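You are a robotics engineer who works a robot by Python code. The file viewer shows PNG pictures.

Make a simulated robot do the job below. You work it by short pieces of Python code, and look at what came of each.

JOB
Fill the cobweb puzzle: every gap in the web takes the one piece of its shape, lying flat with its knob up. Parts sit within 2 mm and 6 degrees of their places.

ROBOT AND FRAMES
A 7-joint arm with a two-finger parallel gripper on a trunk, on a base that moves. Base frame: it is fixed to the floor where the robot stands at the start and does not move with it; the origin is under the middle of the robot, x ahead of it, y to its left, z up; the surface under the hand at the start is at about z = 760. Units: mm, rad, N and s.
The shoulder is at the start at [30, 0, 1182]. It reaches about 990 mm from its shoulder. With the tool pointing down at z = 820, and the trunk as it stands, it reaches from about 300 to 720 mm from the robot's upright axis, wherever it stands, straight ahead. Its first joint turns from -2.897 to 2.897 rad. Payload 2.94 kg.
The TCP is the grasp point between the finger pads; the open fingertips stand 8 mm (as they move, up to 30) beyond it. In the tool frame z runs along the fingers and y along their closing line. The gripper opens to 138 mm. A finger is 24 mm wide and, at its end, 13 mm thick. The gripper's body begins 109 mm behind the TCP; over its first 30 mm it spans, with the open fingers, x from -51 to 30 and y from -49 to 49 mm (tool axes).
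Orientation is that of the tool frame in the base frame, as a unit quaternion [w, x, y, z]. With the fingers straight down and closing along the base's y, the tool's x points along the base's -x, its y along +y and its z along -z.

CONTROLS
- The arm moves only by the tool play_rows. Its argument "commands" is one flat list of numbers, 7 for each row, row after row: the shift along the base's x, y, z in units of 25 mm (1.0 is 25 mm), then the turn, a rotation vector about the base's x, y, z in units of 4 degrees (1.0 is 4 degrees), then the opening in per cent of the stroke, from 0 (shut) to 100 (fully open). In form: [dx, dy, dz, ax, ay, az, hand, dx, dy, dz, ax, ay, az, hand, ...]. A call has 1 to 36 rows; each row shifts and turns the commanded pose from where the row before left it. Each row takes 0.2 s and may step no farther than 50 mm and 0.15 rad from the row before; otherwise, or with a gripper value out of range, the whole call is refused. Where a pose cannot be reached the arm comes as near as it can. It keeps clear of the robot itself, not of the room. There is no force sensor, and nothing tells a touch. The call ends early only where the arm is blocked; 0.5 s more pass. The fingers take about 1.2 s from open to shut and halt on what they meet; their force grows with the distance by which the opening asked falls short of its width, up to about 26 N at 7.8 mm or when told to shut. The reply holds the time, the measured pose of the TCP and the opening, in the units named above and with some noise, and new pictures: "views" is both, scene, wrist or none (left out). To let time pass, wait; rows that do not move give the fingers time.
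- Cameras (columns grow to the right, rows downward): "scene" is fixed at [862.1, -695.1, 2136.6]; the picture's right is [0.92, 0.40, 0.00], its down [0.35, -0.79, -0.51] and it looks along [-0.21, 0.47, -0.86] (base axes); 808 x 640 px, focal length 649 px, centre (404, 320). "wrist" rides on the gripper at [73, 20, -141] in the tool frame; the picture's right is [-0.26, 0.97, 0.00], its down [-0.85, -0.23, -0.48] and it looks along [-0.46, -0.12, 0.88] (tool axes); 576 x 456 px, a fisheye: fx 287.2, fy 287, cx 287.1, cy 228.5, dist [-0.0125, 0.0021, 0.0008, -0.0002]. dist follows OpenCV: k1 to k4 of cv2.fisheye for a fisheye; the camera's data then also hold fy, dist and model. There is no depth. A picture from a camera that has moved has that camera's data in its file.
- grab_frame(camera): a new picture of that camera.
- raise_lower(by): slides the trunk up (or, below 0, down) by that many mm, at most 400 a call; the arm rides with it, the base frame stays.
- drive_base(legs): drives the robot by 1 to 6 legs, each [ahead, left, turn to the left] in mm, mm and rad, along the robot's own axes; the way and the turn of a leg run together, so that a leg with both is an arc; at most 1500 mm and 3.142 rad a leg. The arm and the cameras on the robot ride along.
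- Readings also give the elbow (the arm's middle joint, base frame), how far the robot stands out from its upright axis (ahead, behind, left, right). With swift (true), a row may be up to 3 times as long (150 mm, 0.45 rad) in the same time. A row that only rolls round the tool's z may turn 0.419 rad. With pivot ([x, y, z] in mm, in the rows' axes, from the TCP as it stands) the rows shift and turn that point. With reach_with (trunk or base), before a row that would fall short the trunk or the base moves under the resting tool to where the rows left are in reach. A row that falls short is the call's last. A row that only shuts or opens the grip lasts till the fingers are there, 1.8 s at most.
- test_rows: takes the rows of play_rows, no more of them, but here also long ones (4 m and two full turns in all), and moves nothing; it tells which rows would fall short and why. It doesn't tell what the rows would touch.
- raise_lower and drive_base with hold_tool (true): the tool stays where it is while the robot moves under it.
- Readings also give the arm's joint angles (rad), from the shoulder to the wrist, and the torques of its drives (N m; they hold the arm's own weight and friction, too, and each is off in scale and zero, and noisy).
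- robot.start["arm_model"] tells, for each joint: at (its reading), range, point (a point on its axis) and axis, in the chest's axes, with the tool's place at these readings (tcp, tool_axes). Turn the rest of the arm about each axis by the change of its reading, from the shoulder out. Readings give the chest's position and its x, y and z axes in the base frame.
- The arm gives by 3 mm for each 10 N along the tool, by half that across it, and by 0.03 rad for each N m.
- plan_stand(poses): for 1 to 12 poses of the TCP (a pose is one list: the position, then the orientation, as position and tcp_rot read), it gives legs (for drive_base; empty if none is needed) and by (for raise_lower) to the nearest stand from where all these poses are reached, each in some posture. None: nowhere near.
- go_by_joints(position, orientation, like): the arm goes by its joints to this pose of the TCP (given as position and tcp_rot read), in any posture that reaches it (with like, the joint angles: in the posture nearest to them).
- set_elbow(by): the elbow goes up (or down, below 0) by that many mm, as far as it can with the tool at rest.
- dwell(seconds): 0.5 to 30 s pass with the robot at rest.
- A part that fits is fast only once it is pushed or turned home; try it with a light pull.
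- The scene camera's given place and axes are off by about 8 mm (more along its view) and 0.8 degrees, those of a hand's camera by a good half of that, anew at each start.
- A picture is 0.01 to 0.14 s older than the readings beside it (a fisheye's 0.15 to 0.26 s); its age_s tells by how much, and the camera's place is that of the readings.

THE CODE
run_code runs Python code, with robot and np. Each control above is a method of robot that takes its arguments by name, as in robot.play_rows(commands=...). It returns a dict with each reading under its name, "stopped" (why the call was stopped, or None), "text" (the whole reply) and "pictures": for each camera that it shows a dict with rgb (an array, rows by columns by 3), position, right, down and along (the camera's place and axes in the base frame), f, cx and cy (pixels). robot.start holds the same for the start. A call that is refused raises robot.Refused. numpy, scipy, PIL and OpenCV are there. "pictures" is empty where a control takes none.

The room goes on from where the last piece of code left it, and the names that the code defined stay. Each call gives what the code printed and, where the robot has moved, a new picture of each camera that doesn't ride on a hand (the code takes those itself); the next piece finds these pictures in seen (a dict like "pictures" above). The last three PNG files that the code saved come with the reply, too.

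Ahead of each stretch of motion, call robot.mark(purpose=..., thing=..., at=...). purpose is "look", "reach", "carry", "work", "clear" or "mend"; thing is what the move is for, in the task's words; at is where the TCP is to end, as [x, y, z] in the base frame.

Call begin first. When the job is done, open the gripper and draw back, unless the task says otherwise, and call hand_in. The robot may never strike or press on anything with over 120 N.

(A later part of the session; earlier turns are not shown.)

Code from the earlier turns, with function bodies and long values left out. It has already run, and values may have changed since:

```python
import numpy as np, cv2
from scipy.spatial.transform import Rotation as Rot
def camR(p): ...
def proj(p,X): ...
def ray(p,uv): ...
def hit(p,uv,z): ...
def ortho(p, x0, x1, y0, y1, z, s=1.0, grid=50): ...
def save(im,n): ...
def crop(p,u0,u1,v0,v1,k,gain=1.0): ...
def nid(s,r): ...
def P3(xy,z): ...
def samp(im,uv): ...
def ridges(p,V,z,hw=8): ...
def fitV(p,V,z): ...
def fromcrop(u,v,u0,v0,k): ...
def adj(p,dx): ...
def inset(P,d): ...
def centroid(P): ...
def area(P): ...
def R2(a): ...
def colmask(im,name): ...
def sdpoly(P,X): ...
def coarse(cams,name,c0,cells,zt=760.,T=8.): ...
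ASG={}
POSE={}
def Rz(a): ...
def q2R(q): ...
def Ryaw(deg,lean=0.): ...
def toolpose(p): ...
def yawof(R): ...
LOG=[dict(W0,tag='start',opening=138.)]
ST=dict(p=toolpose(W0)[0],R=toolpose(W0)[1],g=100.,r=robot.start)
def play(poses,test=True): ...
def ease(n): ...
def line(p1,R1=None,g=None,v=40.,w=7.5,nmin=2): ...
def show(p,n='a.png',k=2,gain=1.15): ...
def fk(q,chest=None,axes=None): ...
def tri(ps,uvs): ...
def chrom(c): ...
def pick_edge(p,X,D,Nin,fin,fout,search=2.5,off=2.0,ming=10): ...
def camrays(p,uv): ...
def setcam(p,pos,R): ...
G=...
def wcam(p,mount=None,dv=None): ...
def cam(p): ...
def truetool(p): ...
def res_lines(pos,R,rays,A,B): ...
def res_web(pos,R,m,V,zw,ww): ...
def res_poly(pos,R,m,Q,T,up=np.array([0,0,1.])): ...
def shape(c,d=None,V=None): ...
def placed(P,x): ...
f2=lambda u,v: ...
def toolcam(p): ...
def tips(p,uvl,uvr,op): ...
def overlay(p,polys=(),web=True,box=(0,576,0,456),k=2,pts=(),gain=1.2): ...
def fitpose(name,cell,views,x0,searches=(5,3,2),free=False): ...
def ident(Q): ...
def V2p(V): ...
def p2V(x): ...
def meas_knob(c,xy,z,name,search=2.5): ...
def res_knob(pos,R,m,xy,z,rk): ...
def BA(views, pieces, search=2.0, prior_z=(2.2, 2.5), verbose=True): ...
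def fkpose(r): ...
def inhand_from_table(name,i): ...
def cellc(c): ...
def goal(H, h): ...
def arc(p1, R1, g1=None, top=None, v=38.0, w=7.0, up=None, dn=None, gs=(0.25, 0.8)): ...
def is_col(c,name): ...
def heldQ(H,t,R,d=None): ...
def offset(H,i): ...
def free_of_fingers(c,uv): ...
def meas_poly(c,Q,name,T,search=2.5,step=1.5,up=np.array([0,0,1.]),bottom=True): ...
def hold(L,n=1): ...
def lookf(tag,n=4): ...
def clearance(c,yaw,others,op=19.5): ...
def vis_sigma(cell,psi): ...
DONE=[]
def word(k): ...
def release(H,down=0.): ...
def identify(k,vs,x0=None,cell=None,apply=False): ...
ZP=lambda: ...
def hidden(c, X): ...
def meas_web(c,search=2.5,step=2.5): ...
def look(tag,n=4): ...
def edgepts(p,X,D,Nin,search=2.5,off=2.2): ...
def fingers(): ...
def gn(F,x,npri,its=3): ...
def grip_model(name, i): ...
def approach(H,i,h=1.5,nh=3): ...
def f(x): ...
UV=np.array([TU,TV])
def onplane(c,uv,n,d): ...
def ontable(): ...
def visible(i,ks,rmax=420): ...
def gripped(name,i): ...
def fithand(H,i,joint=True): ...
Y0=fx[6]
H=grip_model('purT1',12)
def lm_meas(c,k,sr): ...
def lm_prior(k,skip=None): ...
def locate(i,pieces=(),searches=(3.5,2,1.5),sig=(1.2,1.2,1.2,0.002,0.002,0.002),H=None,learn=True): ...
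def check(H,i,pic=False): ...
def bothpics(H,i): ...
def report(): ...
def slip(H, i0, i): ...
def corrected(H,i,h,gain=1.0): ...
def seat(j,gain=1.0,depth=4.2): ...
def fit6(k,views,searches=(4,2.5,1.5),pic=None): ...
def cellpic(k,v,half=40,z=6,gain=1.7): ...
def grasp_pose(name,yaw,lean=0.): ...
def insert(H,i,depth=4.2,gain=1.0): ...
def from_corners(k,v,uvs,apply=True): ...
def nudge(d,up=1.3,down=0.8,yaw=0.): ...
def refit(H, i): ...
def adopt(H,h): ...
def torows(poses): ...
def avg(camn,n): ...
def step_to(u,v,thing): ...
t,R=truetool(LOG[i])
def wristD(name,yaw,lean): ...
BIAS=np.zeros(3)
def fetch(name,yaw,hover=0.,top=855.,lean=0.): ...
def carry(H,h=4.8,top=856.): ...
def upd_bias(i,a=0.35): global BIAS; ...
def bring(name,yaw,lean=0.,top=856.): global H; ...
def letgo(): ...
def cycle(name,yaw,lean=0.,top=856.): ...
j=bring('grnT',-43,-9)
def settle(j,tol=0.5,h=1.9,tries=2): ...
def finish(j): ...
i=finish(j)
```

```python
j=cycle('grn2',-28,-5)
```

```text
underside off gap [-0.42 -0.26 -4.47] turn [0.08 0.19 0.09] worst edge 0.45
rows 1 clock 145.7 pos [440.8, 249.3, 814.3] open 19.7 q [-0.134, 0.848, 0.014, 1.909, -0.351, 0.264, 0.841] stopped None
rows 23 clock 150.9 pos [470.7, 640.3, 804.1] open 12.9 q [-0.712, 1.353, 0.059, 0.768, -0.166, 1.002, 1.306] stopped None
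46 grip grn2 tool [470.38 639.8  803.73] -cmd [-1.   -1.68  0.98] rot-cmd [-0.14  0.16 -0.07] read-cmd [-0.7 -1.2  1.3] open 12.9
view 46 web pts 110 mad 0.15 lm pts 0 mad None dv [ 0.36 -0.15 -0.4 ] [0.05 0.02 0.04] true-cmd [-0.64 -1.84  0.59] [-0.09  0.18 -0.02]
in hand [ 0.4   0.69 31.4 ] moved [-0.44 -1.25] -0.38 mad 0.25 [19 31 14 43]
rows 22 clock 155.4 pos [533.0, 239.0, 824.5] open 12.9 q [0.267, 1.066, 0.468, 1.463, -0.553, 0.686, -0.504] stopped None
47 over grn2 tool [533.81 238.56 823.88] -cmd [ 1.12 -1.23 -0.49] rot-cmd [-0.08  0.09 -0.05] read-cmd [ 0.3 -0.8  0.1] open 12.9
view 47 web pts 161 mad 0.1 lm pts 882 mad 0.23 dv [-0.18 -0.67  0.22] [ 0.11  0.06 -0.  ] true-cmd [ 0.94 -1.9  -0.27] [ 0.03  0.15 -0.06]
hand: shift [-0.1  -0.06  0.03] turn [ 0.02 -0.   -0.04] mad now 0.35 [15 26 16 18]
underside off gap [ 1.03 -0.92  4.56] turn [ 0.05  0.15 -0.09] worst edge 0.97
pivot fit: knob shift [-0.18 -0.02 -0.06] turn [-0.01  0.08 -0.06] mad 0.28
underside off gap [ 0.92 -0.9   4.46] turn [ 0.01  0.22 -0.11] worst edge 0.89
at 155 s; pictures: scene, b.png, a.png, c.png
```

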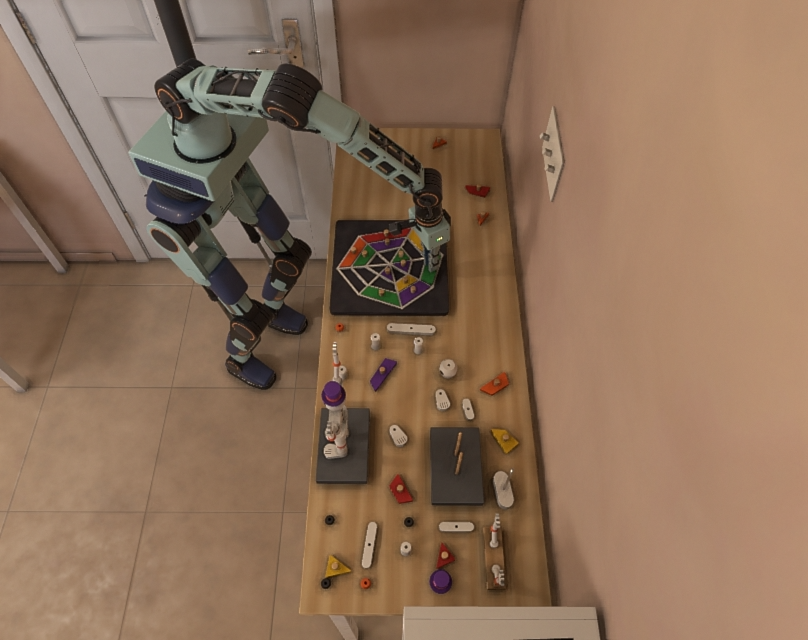

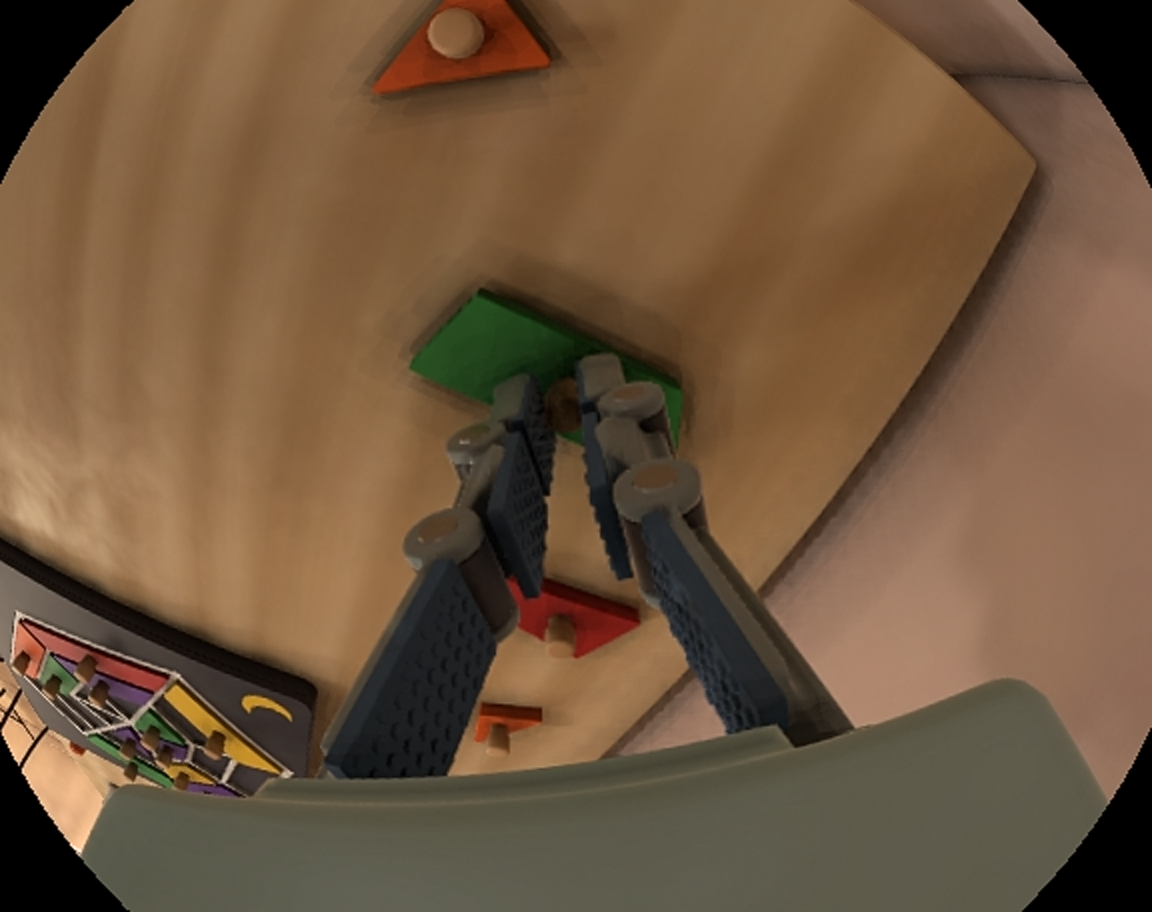

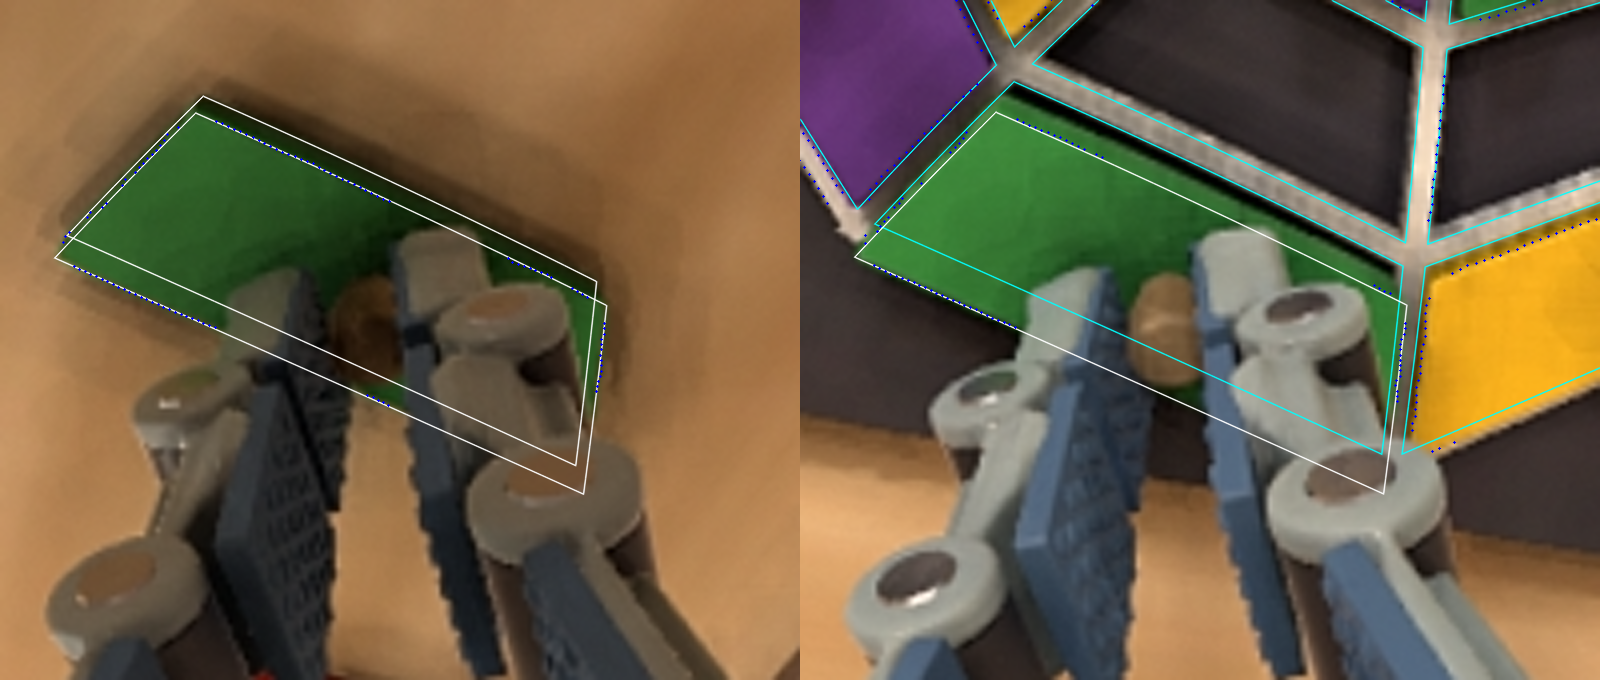

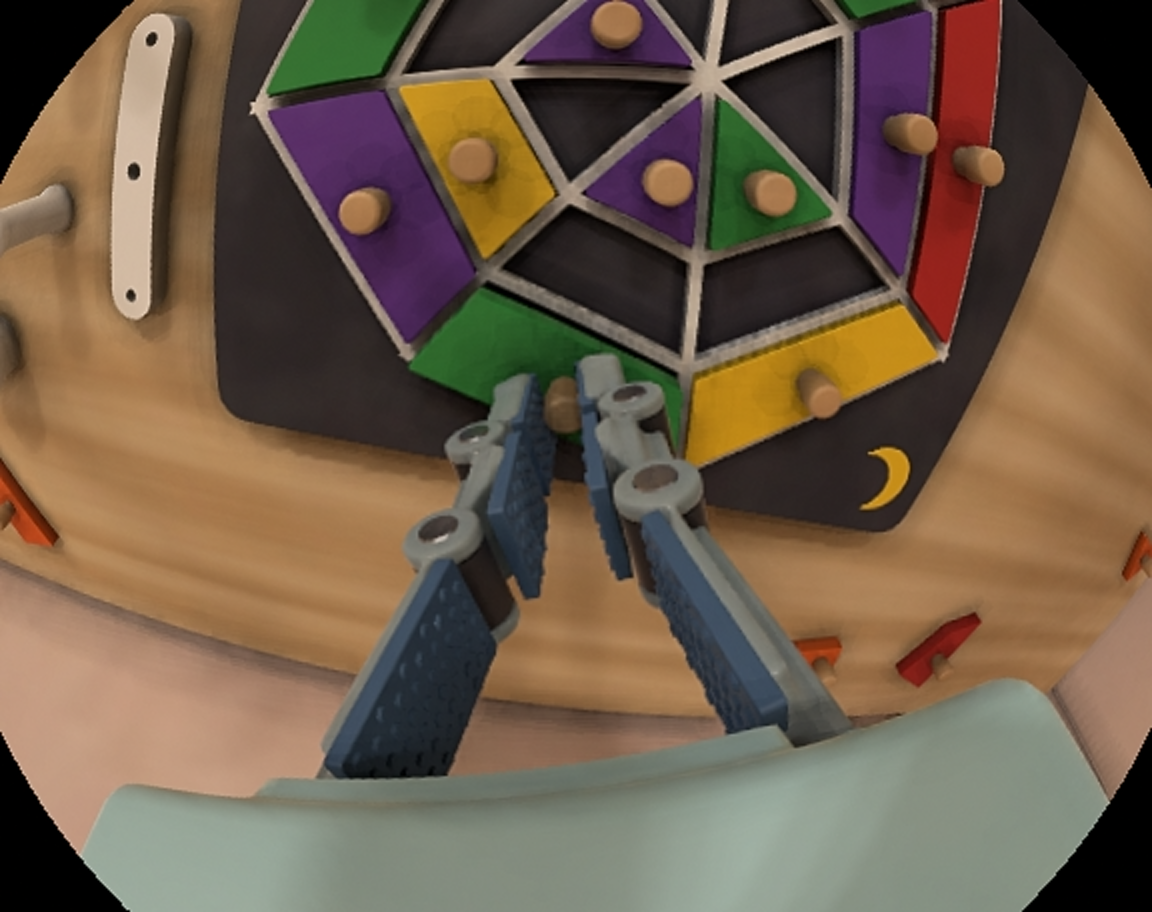

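```python
i=finish(j)
```

```text
underside off gap [ 1.03 -0.92  4.56] turn [ 0.05  0.15 -0.09] worst edge 0.97
rows 5 clock 156.5 pos [531.6, 238.3, 819.1] open 12.9 q [0.265, 1.068, 0.464, 1.468, -0.555, 0.679, -0.501] stopped None
48 low grn2 tool [531.58 238.61 821.5 ] -cmd [-0.04 -2.11 -0.22] rot-cmd [-0.11  0.27 -0.12] read-cmd [-0.  -2.4 -2.6] open 12.9
view 48 web pts 170 mad 0.12 lm pts 853 mad 0.24 dv [ 0.35 -0.17 -0.42] [ 0.11  0.02 -0.02] true-cmd [ 0.31 -2.28 -0.63] [ 0.01  0.29 -0.14]
hand: shift [-0.12 -0.03  0.03] turn [ 0.03 -0.01 -0.02] mad now 0.34 [16 27 15 21]
underside off gap [-0.75 -0.37  1.54] turn [ 0.01  0.21 -0.12] worst edge 0.88
rows 5 clock 157.6 pos [532.8, 239.5, 820.3] open 12.9 q [0.265, 1.07, 0.464, 1.464, -0.555, 0.681, -0.501] stopped None
49 low grn2 tool [532.9  237.94 821.66] -cmd [ 0.75 -3.09  0.08] rot-cmd [-0.01  0.4  -0.26] read-cmd [ 0.6 -1.5 -1.3] open 12.9
view 49 web pts 159 mad 0.11 lm pts 852 mad 0.22 dv [-0.01  0.92 -0.53] [ 0.05 -0.    0.05] true-cmd [ 0.74 -2.17 -0.45] [ 0.04  0.4  -0.21]
hand: shift [-0.11 -0.03  0.03] turn [ 0.04 -0.01 -0.02] mad now 0.32 [ 9 26 16 19]
underside off gap [0.23 0.07 1.59] turn [ 0.05  0.21 -0.13] worst edge 0.36
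rows 5 clock 158.7 pos [532.9, 239.3, 816.7] open 12.9 q [0.26, 1.08, 0.461, 1.459, -0.557, 0.675, -0.497] stopped None
50 in grn2 tool [532.35 239.52 815.77] -cmd [ 0.39 -1.47 -0.02] rot-cmd [ 0.01  0.49 -0.23] read-cmd [ 0.9 -1.7  0.9] open 12.9
view 50 web pts 174 mad 0.13 lm pts 832 mad 0.23 dv [0.86 0.11 1.68] [ 0.02 -0.03 -0.06] true-cmd [ 1.25 -1.36  1.65] [ 0.02  0.45 -0.29]
hand: shift [-0.14 -0.09  0.07] turn [-0.   -0.09  0.08] mad now 0.54 [18 29 16 29]
underside off gap [ 0.56  0.74 -2.06] turn [-0.04  0.08 -0.04] worst edge 0.7
[-0.16, -15.81, 4.05, -7.0, 0.18, -0.05, -0.05] [-0.27, -16.45, 3.84, -6.95, 0.13, -0.09, -0.02]
pivot fit: knob shift [-0.24 -0.02 -0.07] turn [-0.13 -0.19  0.05] mad 0.42
underside off gap [ 0.5   0.76 -2.2 ] turn [-0.16 -0.02 -0.07] worst edge 0.67
at 159 s; pictures: scene, a.png
```

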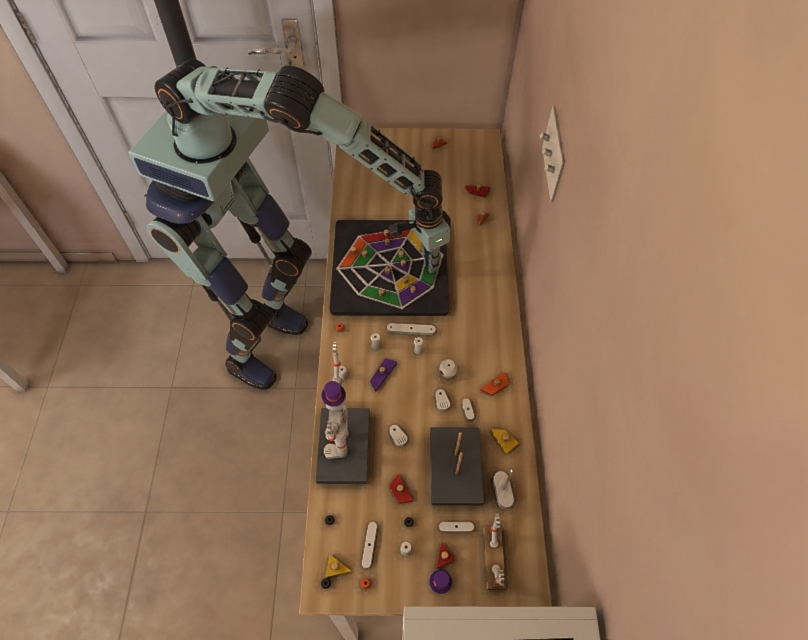

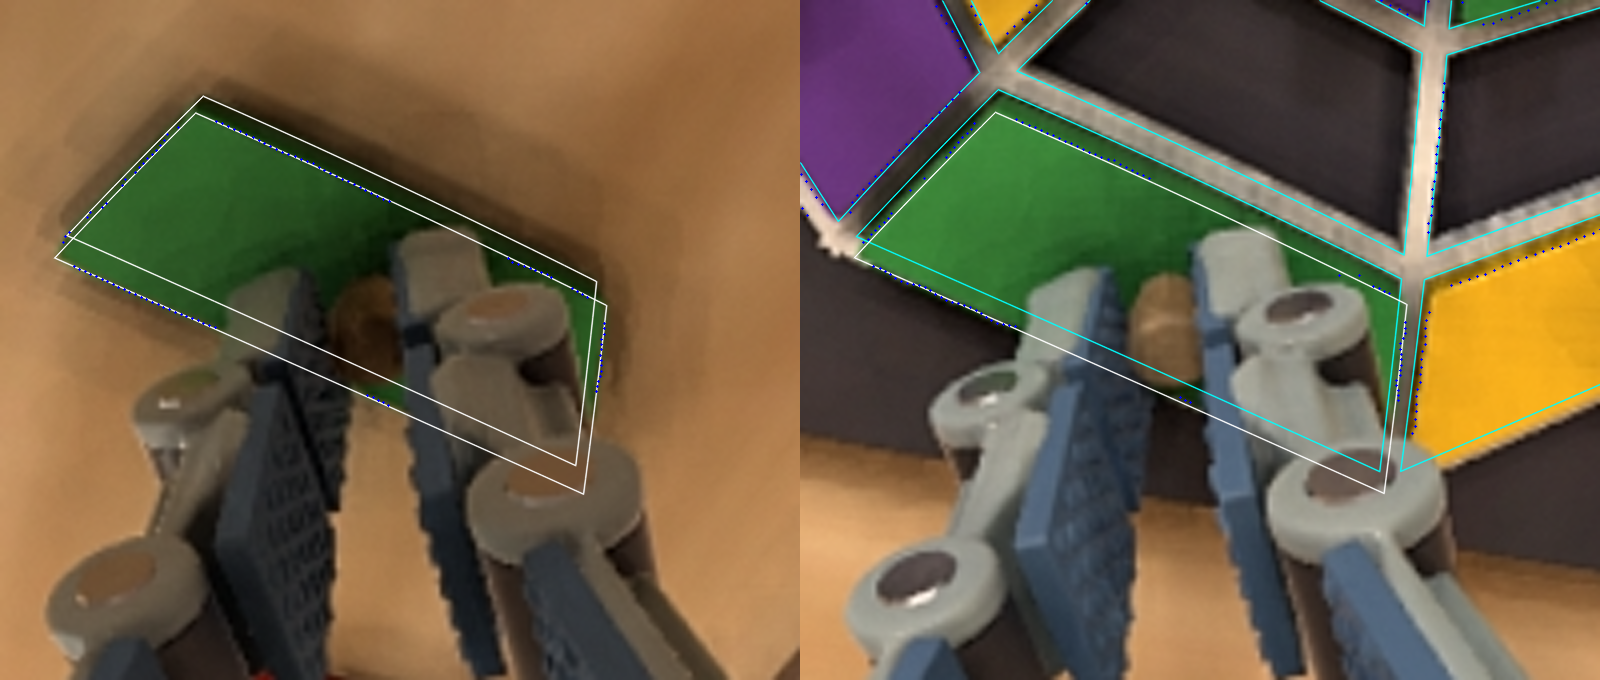

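```python
def letgo():
    e,_,_=offset(H,len(LOG)-1); assert e[2]<-1.8
    release(H,4.5+e[2] if 4.7+e[2]>1.2 else 0)
print(clearance((3,1),129,[ASG[k] for k in DONE]))
j=cycle('red2',-38,-9)
```

```text
10.220237856621106
underside off gap [ 0.56  0.74 -2.06] turn [-0.04  0.08 -0.04] worst edge 0.7
rows 2 clock 159.2 pos [532.9, 240.8, 813.0] open 12.9 q [0.258, 1.086, 0.459, 1.456, -0.559, 0.672, -0.499] stopped None
rows 1 clock 159.8 pos [532.4, 240.5, 812.5] open 19.5 q [0.262, 1.082, 0.457, 1.468, -0.56, 0.656, -0.496] stopped None
rows 24 clock 165.4 pos [547.9, 561.8, 802.6] open 13.2 q [-0.613, 1.403, -0.026, 0.665, -0.145, 1.03, 1.347] stopped None
51 grip red2 tool [546.4  563.2  802.67] -cmd [-0.75 -1.42 -0.7 ] rot-cmd [ 0.08 -0.07  0.02] read-cmd [ 0.8 -2.8 -0.8] open 13.2
view 51 web pts 125 mad 0.16 lm pts 0 mad None dv [ 0.79 -1.01 -0.06] [ 0.03 -0.03  0.03] true-cmd [ 0.04 -2.43 -0.76] [ 0.11 -0.09  0.05]
in hand [ 1.19  0.63 30.78] moved [-0.08 -0.91] -1.08 mad 0.2 [ 0 20 17  4]
rows 35 clock 172.5 pos [442.9, 149.5, 823.0] open 13.2 q [0.709, 1.131, 0.792, 1.655, -0.85, 0.867, -1.808] stopped None
52 over red2 tool [442.98 149.17 822.54] -cmd [-0.27 -0.76 -1.11] rot-cmd [-0.29 -0.27 -0.42] read-cmd [-0.4 -0.4 -0.6] open 13.2
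view 52 web pts 247 mad 0.2 lm pts 833 mad 0.27 dv [0.6  1.15 0.59] [ 0.03  0.19 -0.01] true-cmd [ 0.33  0.38 -0.51] [-0.26 -0.08 -0.43]
hand: shift [ 0.25 -0.34 -0.06] turn [-0.04 -0.   -0.41] mad now 0.5 [ 1 25 21  3]
underside off gap [0.55 1.59 4.22] turn [-0.3  -0.09 -0.83] worst edge 2.02
pivot fit: knob shift [ 0.01 -0.12 -0.12] turn [-0.93 -0.66 -1.27] mad 0.25
underside off gap [0.52 1.5  4.16] turn [-1.19 -0.74 -1.7 ] worst edge 2.29
at 173 s; pictures: scene, b.png, a.png, c.png
```

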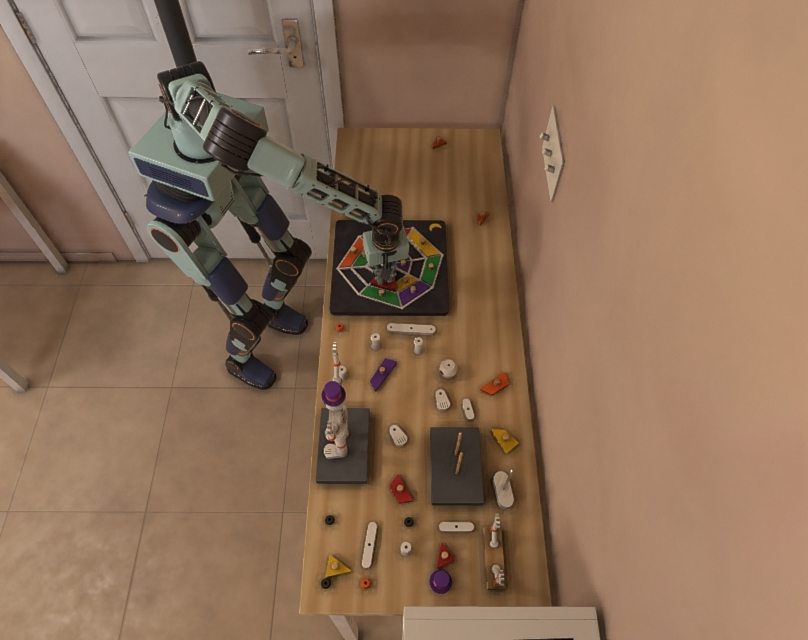

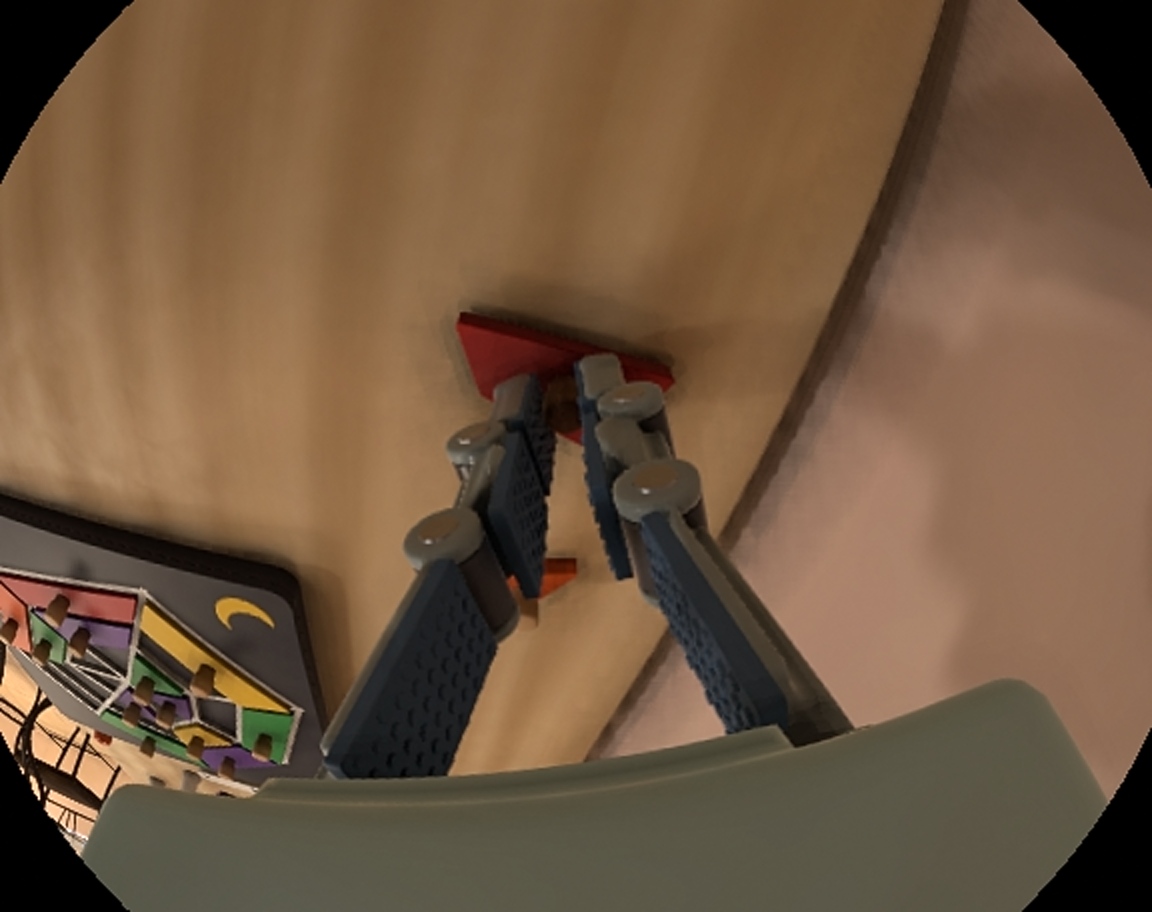

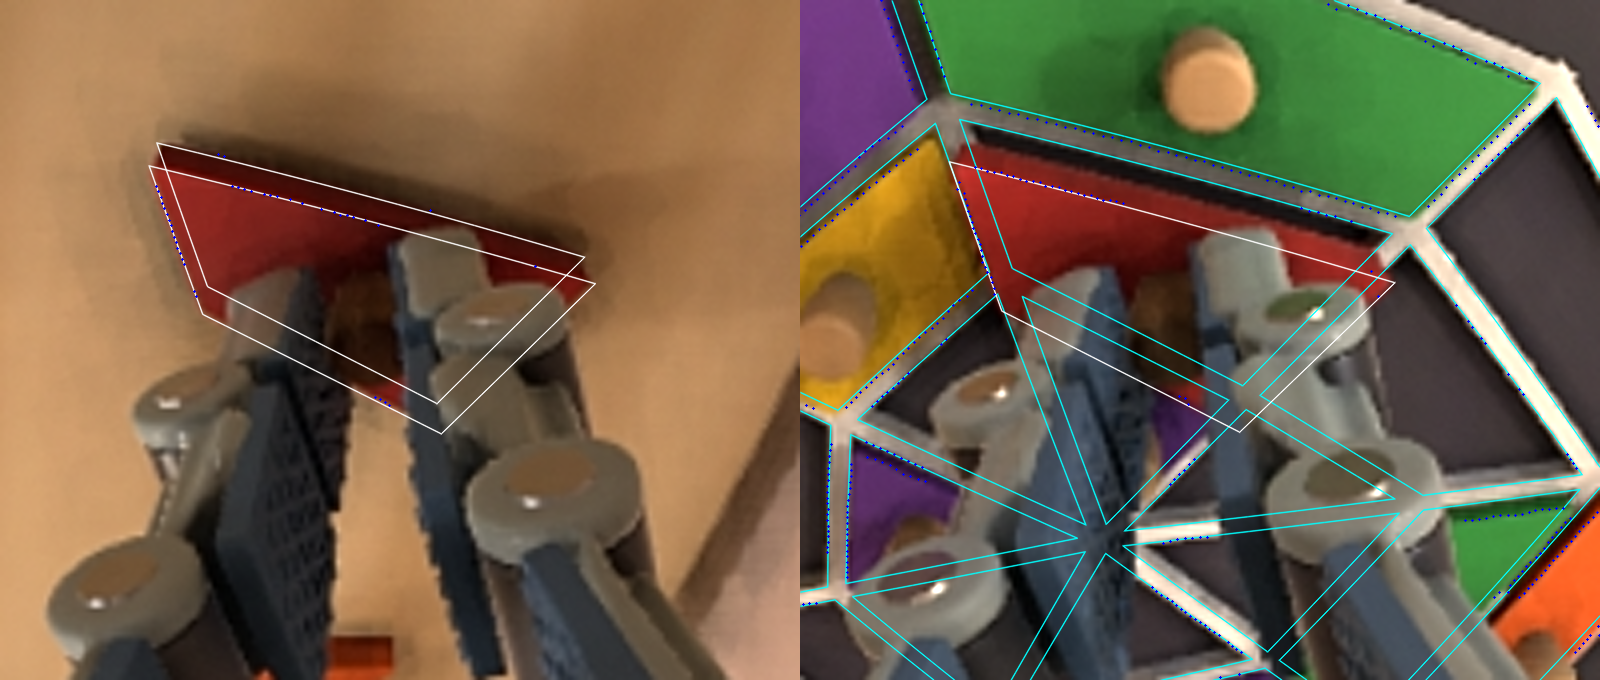

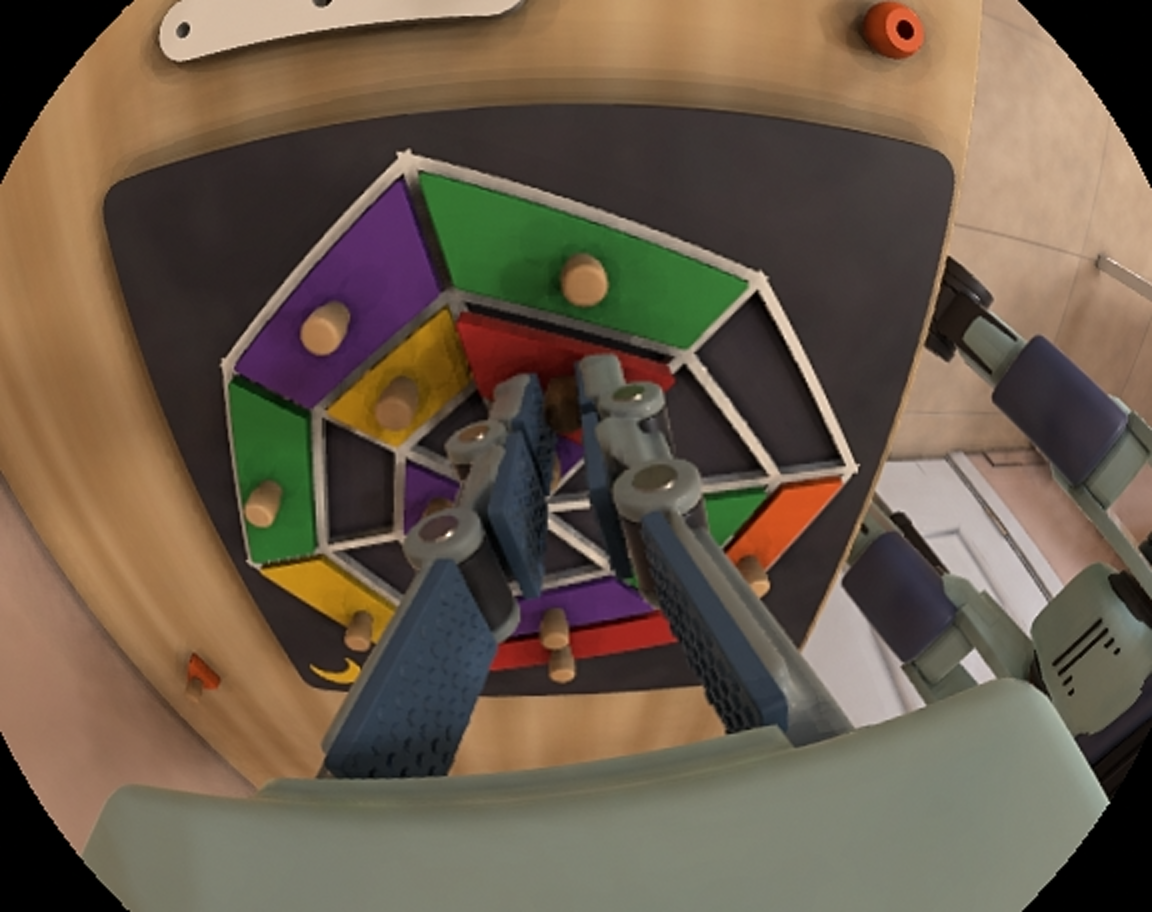

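```python
h2=refit(H,j); t,R=truetool(LOG[j]); t0,R0_=truetool(LOG[H['i0']]); h0=dict(H,p=H['p0'],R=H['R0'])
def both(hh,t,R):
    Q=heldQ(hh,t,R); return [Q,Q-(R@hh['R'])[:,2]*G['T']]
bx=(220,345,148,232)
save(np.vstack([np.hstack([overlay(LOG[H['i0']],both(hh,t0,R0_),web=False,box=bx,k=6,gain=2.6) for hh in (h0,h2)]),np.hstack([overlay(LOG[j],both(hh,t,R),web=False,box=bx,k=6,gain=2) for hh in (h0,h2)])]),'a.png')
```

```text
pivot fit: knob shift [ 0.01 -0.12 -0.12] turn [-0.93 -0.66 -1.27] mad 0.25
at 173 s; pictures: a.png
```

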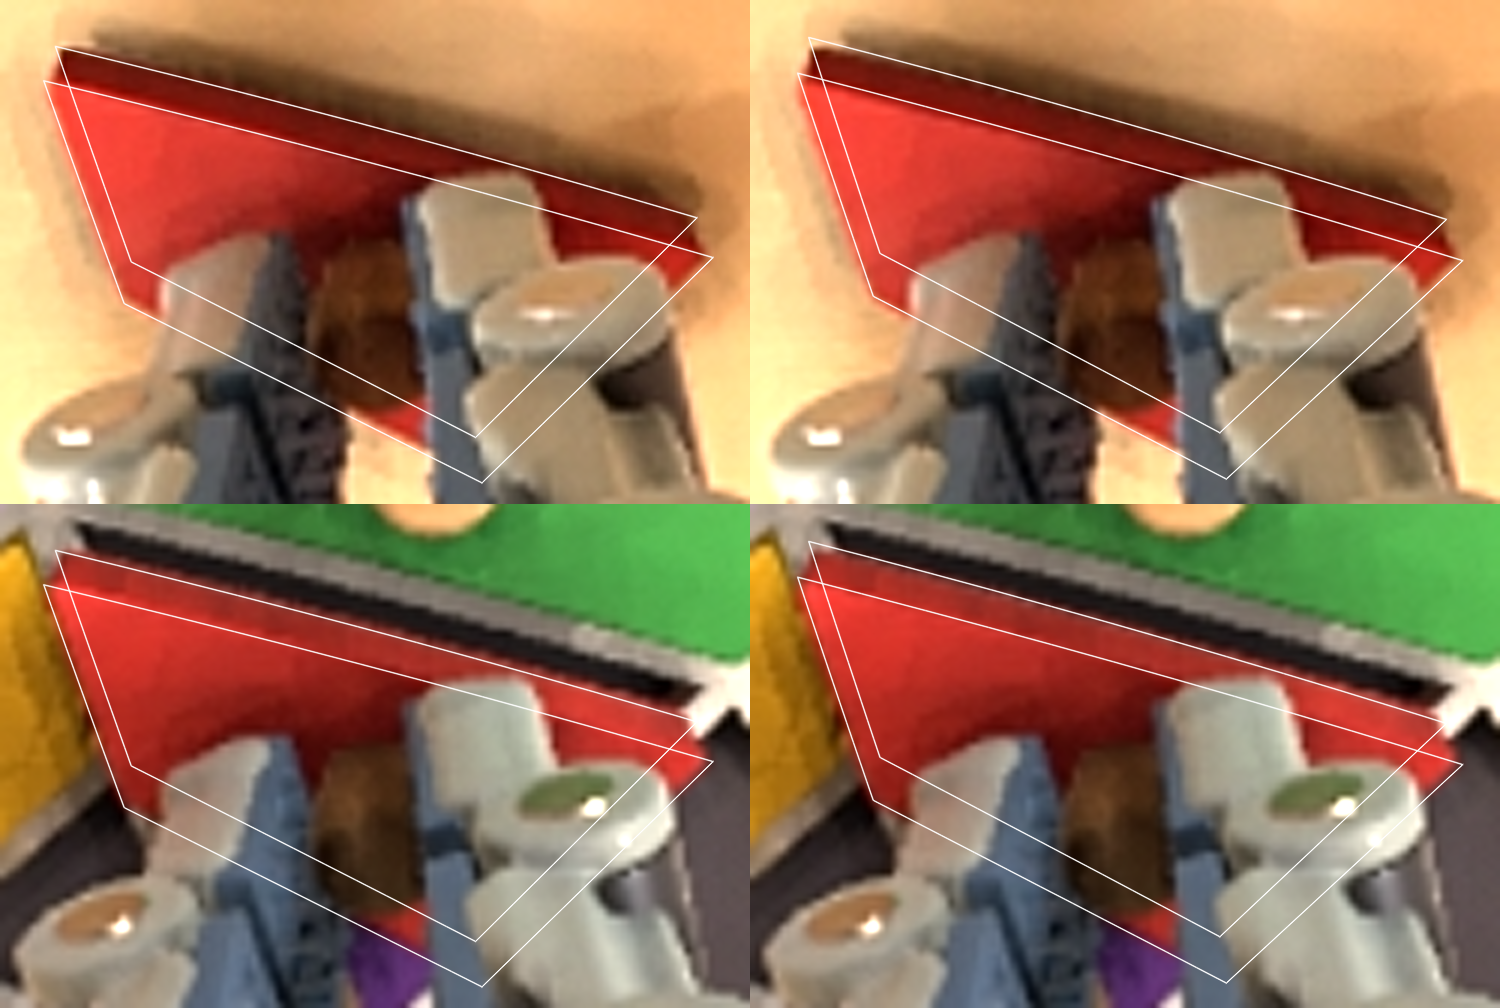

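```python
def fithand(H,i,joint=True):
    p=LOG[i]; c=cam(p); t,R=truetool(p); name=H['name']
    mk=lambda x:dict(H,p=H['p0']+H['R0']@x[:3],R=H['R0']@Rot.from_rotvec(x[3:]).as_matrix()); x=np.zeros(6)
    sig=np.array([0.3,0.3,0.1,0.003,0.003,0.012])
    Q=heldQ(mk(x),t,R); m=meas_poly(c,Q,name,G['T'],1.5,1.0,bottom=False)
    if len(m['k']):
        E=np.roll(Q,-1,0)-Q; out=np.stack([E[:,1],-E[:,0]],1); far=(out*(c['position']-Q)[:,:2]).sum(1)<0
        ok=far[m['k']]; m={a:v[ok] for a,v in m.items()}
    def F(x):
        h=mk(x); Q=heldQ(h,t,R); up=(R@h['R'])[:,2]
        return np.concatenate([res_poly(c['position'],camR(c),mm,Q,G['T'],up)/s_ for mm,s_ in ((m,0.9),(H['m0'],0.6))]+[x/sig,[(h['p'][1]-Y0)/0.2]])
    x,f0=gn(F,x,7); H.update(mk(x)); H['m']=m; n=len(m['k'])
    print('hand: shift',x[:3].round(2),'turn',np.degrees(x[3:]).round(2),'mad now',round(1.33*np.median(np.abs(f0[:n])),2) if n else None,np.bincount(m['k']))
def bothpics(H,i):
    t,R=truetool(LOG[i]); Q=heldQ(H,t,R)
    b=overlay(LOG[i],[Q,Q-(R@H['R'])[:,2]*G['T']],web=False,box=(190,390,120,290),k=4,pts=[H['m']['uv'],LOG[i]['mw']['uv']],gain=1.6)
    save(np.hstack([H['pic'],b]),'a.png')
def finish(j):
    j,w=settle(j,tol=0.45)
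    if w<0.7: j=seat(j,0.65)
    else: bothpics(H,j)
    return j
check(H,j); i=finish(j)
```

```text
view 52 web pts 246 mad 0.2 lm pts 833 mad 0.27 dv [0.6  1.15 0.6 ] [ 0.03  0.19 -0.01] true-cmd [ 0.33  0.38 -0.51] [-0.26 -0.08 -0.43]
hand: shift [-0.06 -0.01 -0.02] turn [-0.04 -0.01 -0.04] mad now 0.71 [ 1  0 20  2]
underside off gap [0.24 1.92 4.26] turn [-0.3  -0.09 -0.47] worst edge 2.14
underside off gap [0.24 1.92 4.26] turn [-0.3  -0.09 -0.47] worst edge 2.14
rows 5 clock 173.6 pos [442.8, 148.1, 821.4] open 13.2 q [0.716, 1.141, 0.796, 1.646, -0.848, 0.873, -1.827] stopped None
53 low red2 tool [443.63 147.82 820.82] -cmd [ 0.57 -0.11 -0.46] rot-cmd [ 0.05  0.03 -0.3 ] read-cmd [-0.3  0.2  0.1] open 13.2
view 53 web pts 231 mad 0.15 lm pts 847 mad 0.26 dv [-0.06  0.73  0.46] [0.02 0.03 0.03] true-cmd [0.51 0.62 0.  ] [ 0.07  0.06 -0.27]
hand: shift [-0.05  0.03 -0.01] turn [-0.03 -0.01 -0.13] mad now 0.32 [ 1  0 21  4]
underside off gap [0.09 0.48 2.44] turn [ 0.19  0.09 -0.06] worst edge 0.52
rows 6 clock 174.9 pos [444.5, 147.4, 813.6] open 13.2 q [0.71, 1.152, 0.787, 1.639, -0.853, 0.866, -1.827] stopped None
54 in red2 tool [443.57 148.84 815.32] -cmd [0.59 1.18 0.68] rot-cmd [ 0.18  0.01 -0.26] read-cmd [ 1.5 -0.3 -1. ] open 13.2
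view 54 web pts 239 mad 0.13 lm pts 878 mad 0.23 dv [-0.19 -0.37  0.18] [-0.    0.12 -0.06] true-cmd [0.4  0.82 0.86] [ 0.17  0.13 -0.32]
hand: shift [-0.06  0.03 -0.01] turn [-0.02 -0.   -0.14] mad now 0.59 [ 1  0 21  4]
underside off gap [-0.12  0.43 -3.33] turn [ 0.21  0.13 -0.1 ] worst edge 0.45
[-0.67, -14.91, 6.3, -4.15, 0.34, 0.02, 0.05] [-0.61, -14.54, 6.2, -4.02, 0.37, 0.14, 0.05]
at 175 s; pictures: scene, a.png
```

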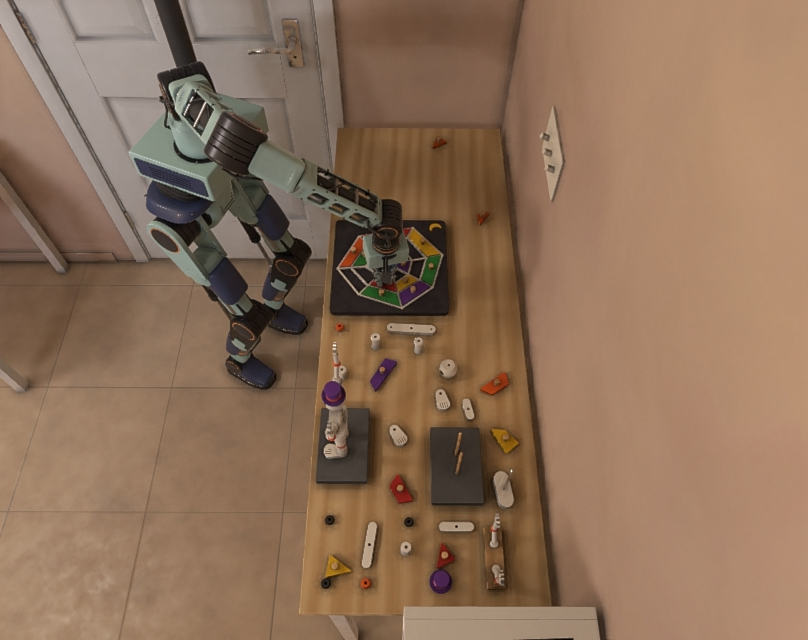

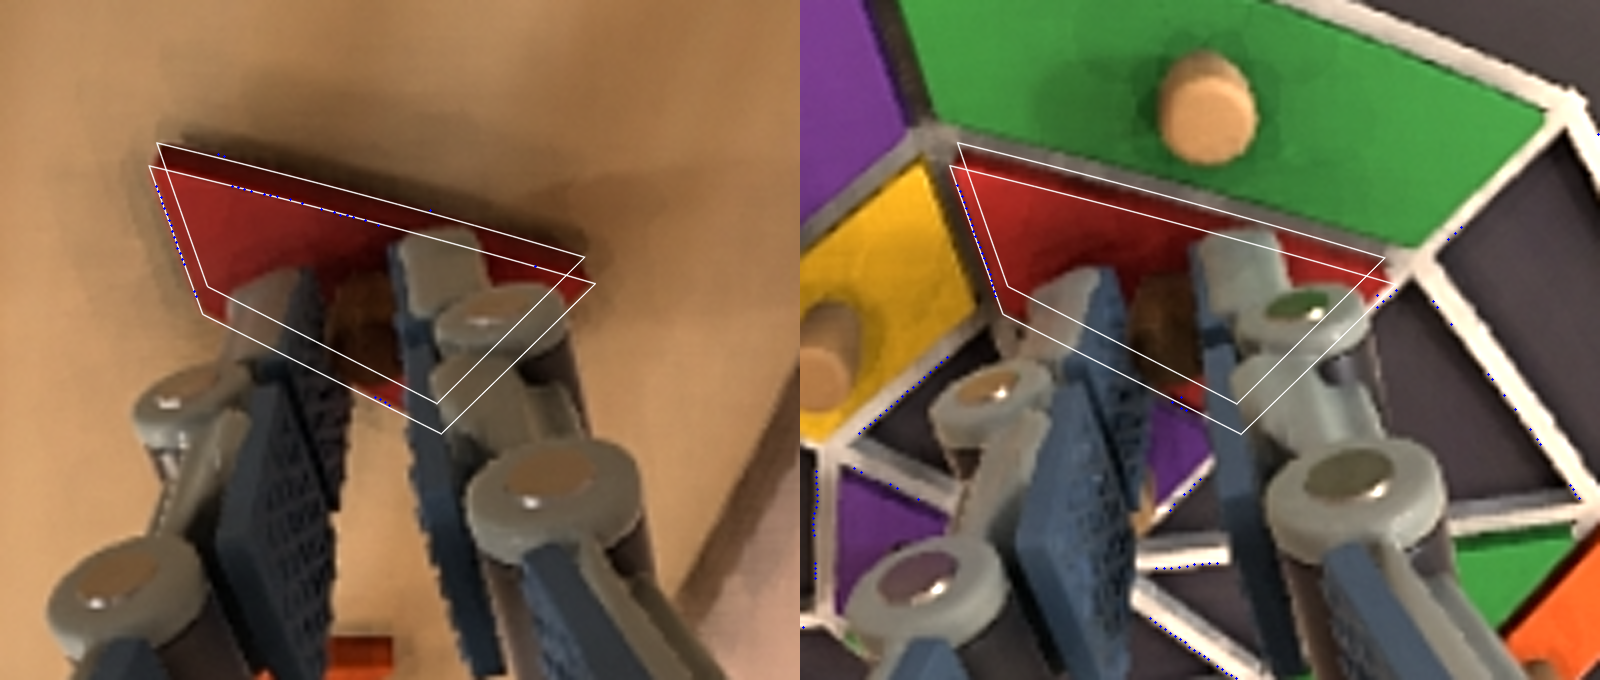

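```python
def bring(name,yaw,lean=0.,top=856.):
    global H
    i=fetch(name,yaw,top=top,lean=lean); H=gripped(name,i); H['i0']=i; show(LOG[i],'b.png'); upd_bias(i,0.2)
    assert 11<LOG[i]['opening']<14.5
    j=carry(H,top=top); check(H,j); upd_bias(j,0.3); bothpics(H,j); show(LOG[j],'c.png'); return j
x,so,ms=fitpose('orT1',ASG['orT1'],[33,46],POSE['orT1'],(2,1.5)); print(x,POSE['orT1']); POSE['orT1']=x
j=cycle('orT1',51+np.degrees(x[2]))
```

```text
[375.35627405 694.61781185   1.83864408] [375.34753274 694.61455366   1.83898309]
underside off gap [-0.12  0.43 -3.33] turn [ 0.21  0.13 -0.1 ] worst edge 0.45
rows 2 clock 175.4 pos [444.0, 148.0, 813.7] open 13.2 q [0.709, 1.154, 0.785, 1.639, -0.853, 0.864, -1.827] stopped None
rows 1 clock 176.2 pos [444.0, 148.1, 813.8] open 19.5 q [0.703, 1.148, 0.78, 1.646, -0.86, 0.859, -1.817] stopped None
rows 28 clock 182.5 pos [376.9, 695.3, 802.0] open 12.7 q [-0.529, 1.403, 0.799, 0.949, -0.93, 1.087, -1.468] stopped None
55 grip orT1 tool [376.19 697.76 801.76] -cmd [ 0.43  1.83 -0.05] rot-cmd [ 0.06 -0.28 -0.33] read-cmd [ 1.1 -0.6  0.2] open 12.7
view 55 web pts 0 mad None lm pts 0 mad None dv [0. 0. 0.] [0. 0. 0.] true-cmd [ 0.43  1.83 -0.05] [ 0.06 -0.28 -0.33]
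in hand [-0.37  0.53 29.74] moved [0.43 2.85] 0.03 mad 0.15 [16  1 10]
rows 26 clock 187.8 pos [461.0, 192.5, 822.4] open 12.7 q [0.34, 0.96, 0.45, 1.714, -0.674, 0.63, -0.372] stopped None
56 over orT1 tool [462.31 194.04 823.29] -cmd [ 1.91 -0.68  0.49] rot-cmd [-0.26  0.07 -0.27] read-cmd [ 0.6 -2.2 -0.4] open 12.7
view 56 web pts 280 mad 0.15 lm pts 1135 mad 0.22 dv [-0.37 -0.78 -0.12] [-0.01  0.12  0.06] true-cmd [ 1.54 -1.46  0.38] [-0.27  0.19 -0.22]
hand: shift [ 0.01 -0.02 -0.  ] turn [ 0.   -0.01  0.06] mad now 0.71 [0 2 6]
underside off gap [ 1.19 -1.25  5.17] turn [-0.27  0.19 -0.16] worst edge 1.66
at 188 s; pictures: scene, b.png, a.png, c.png
```

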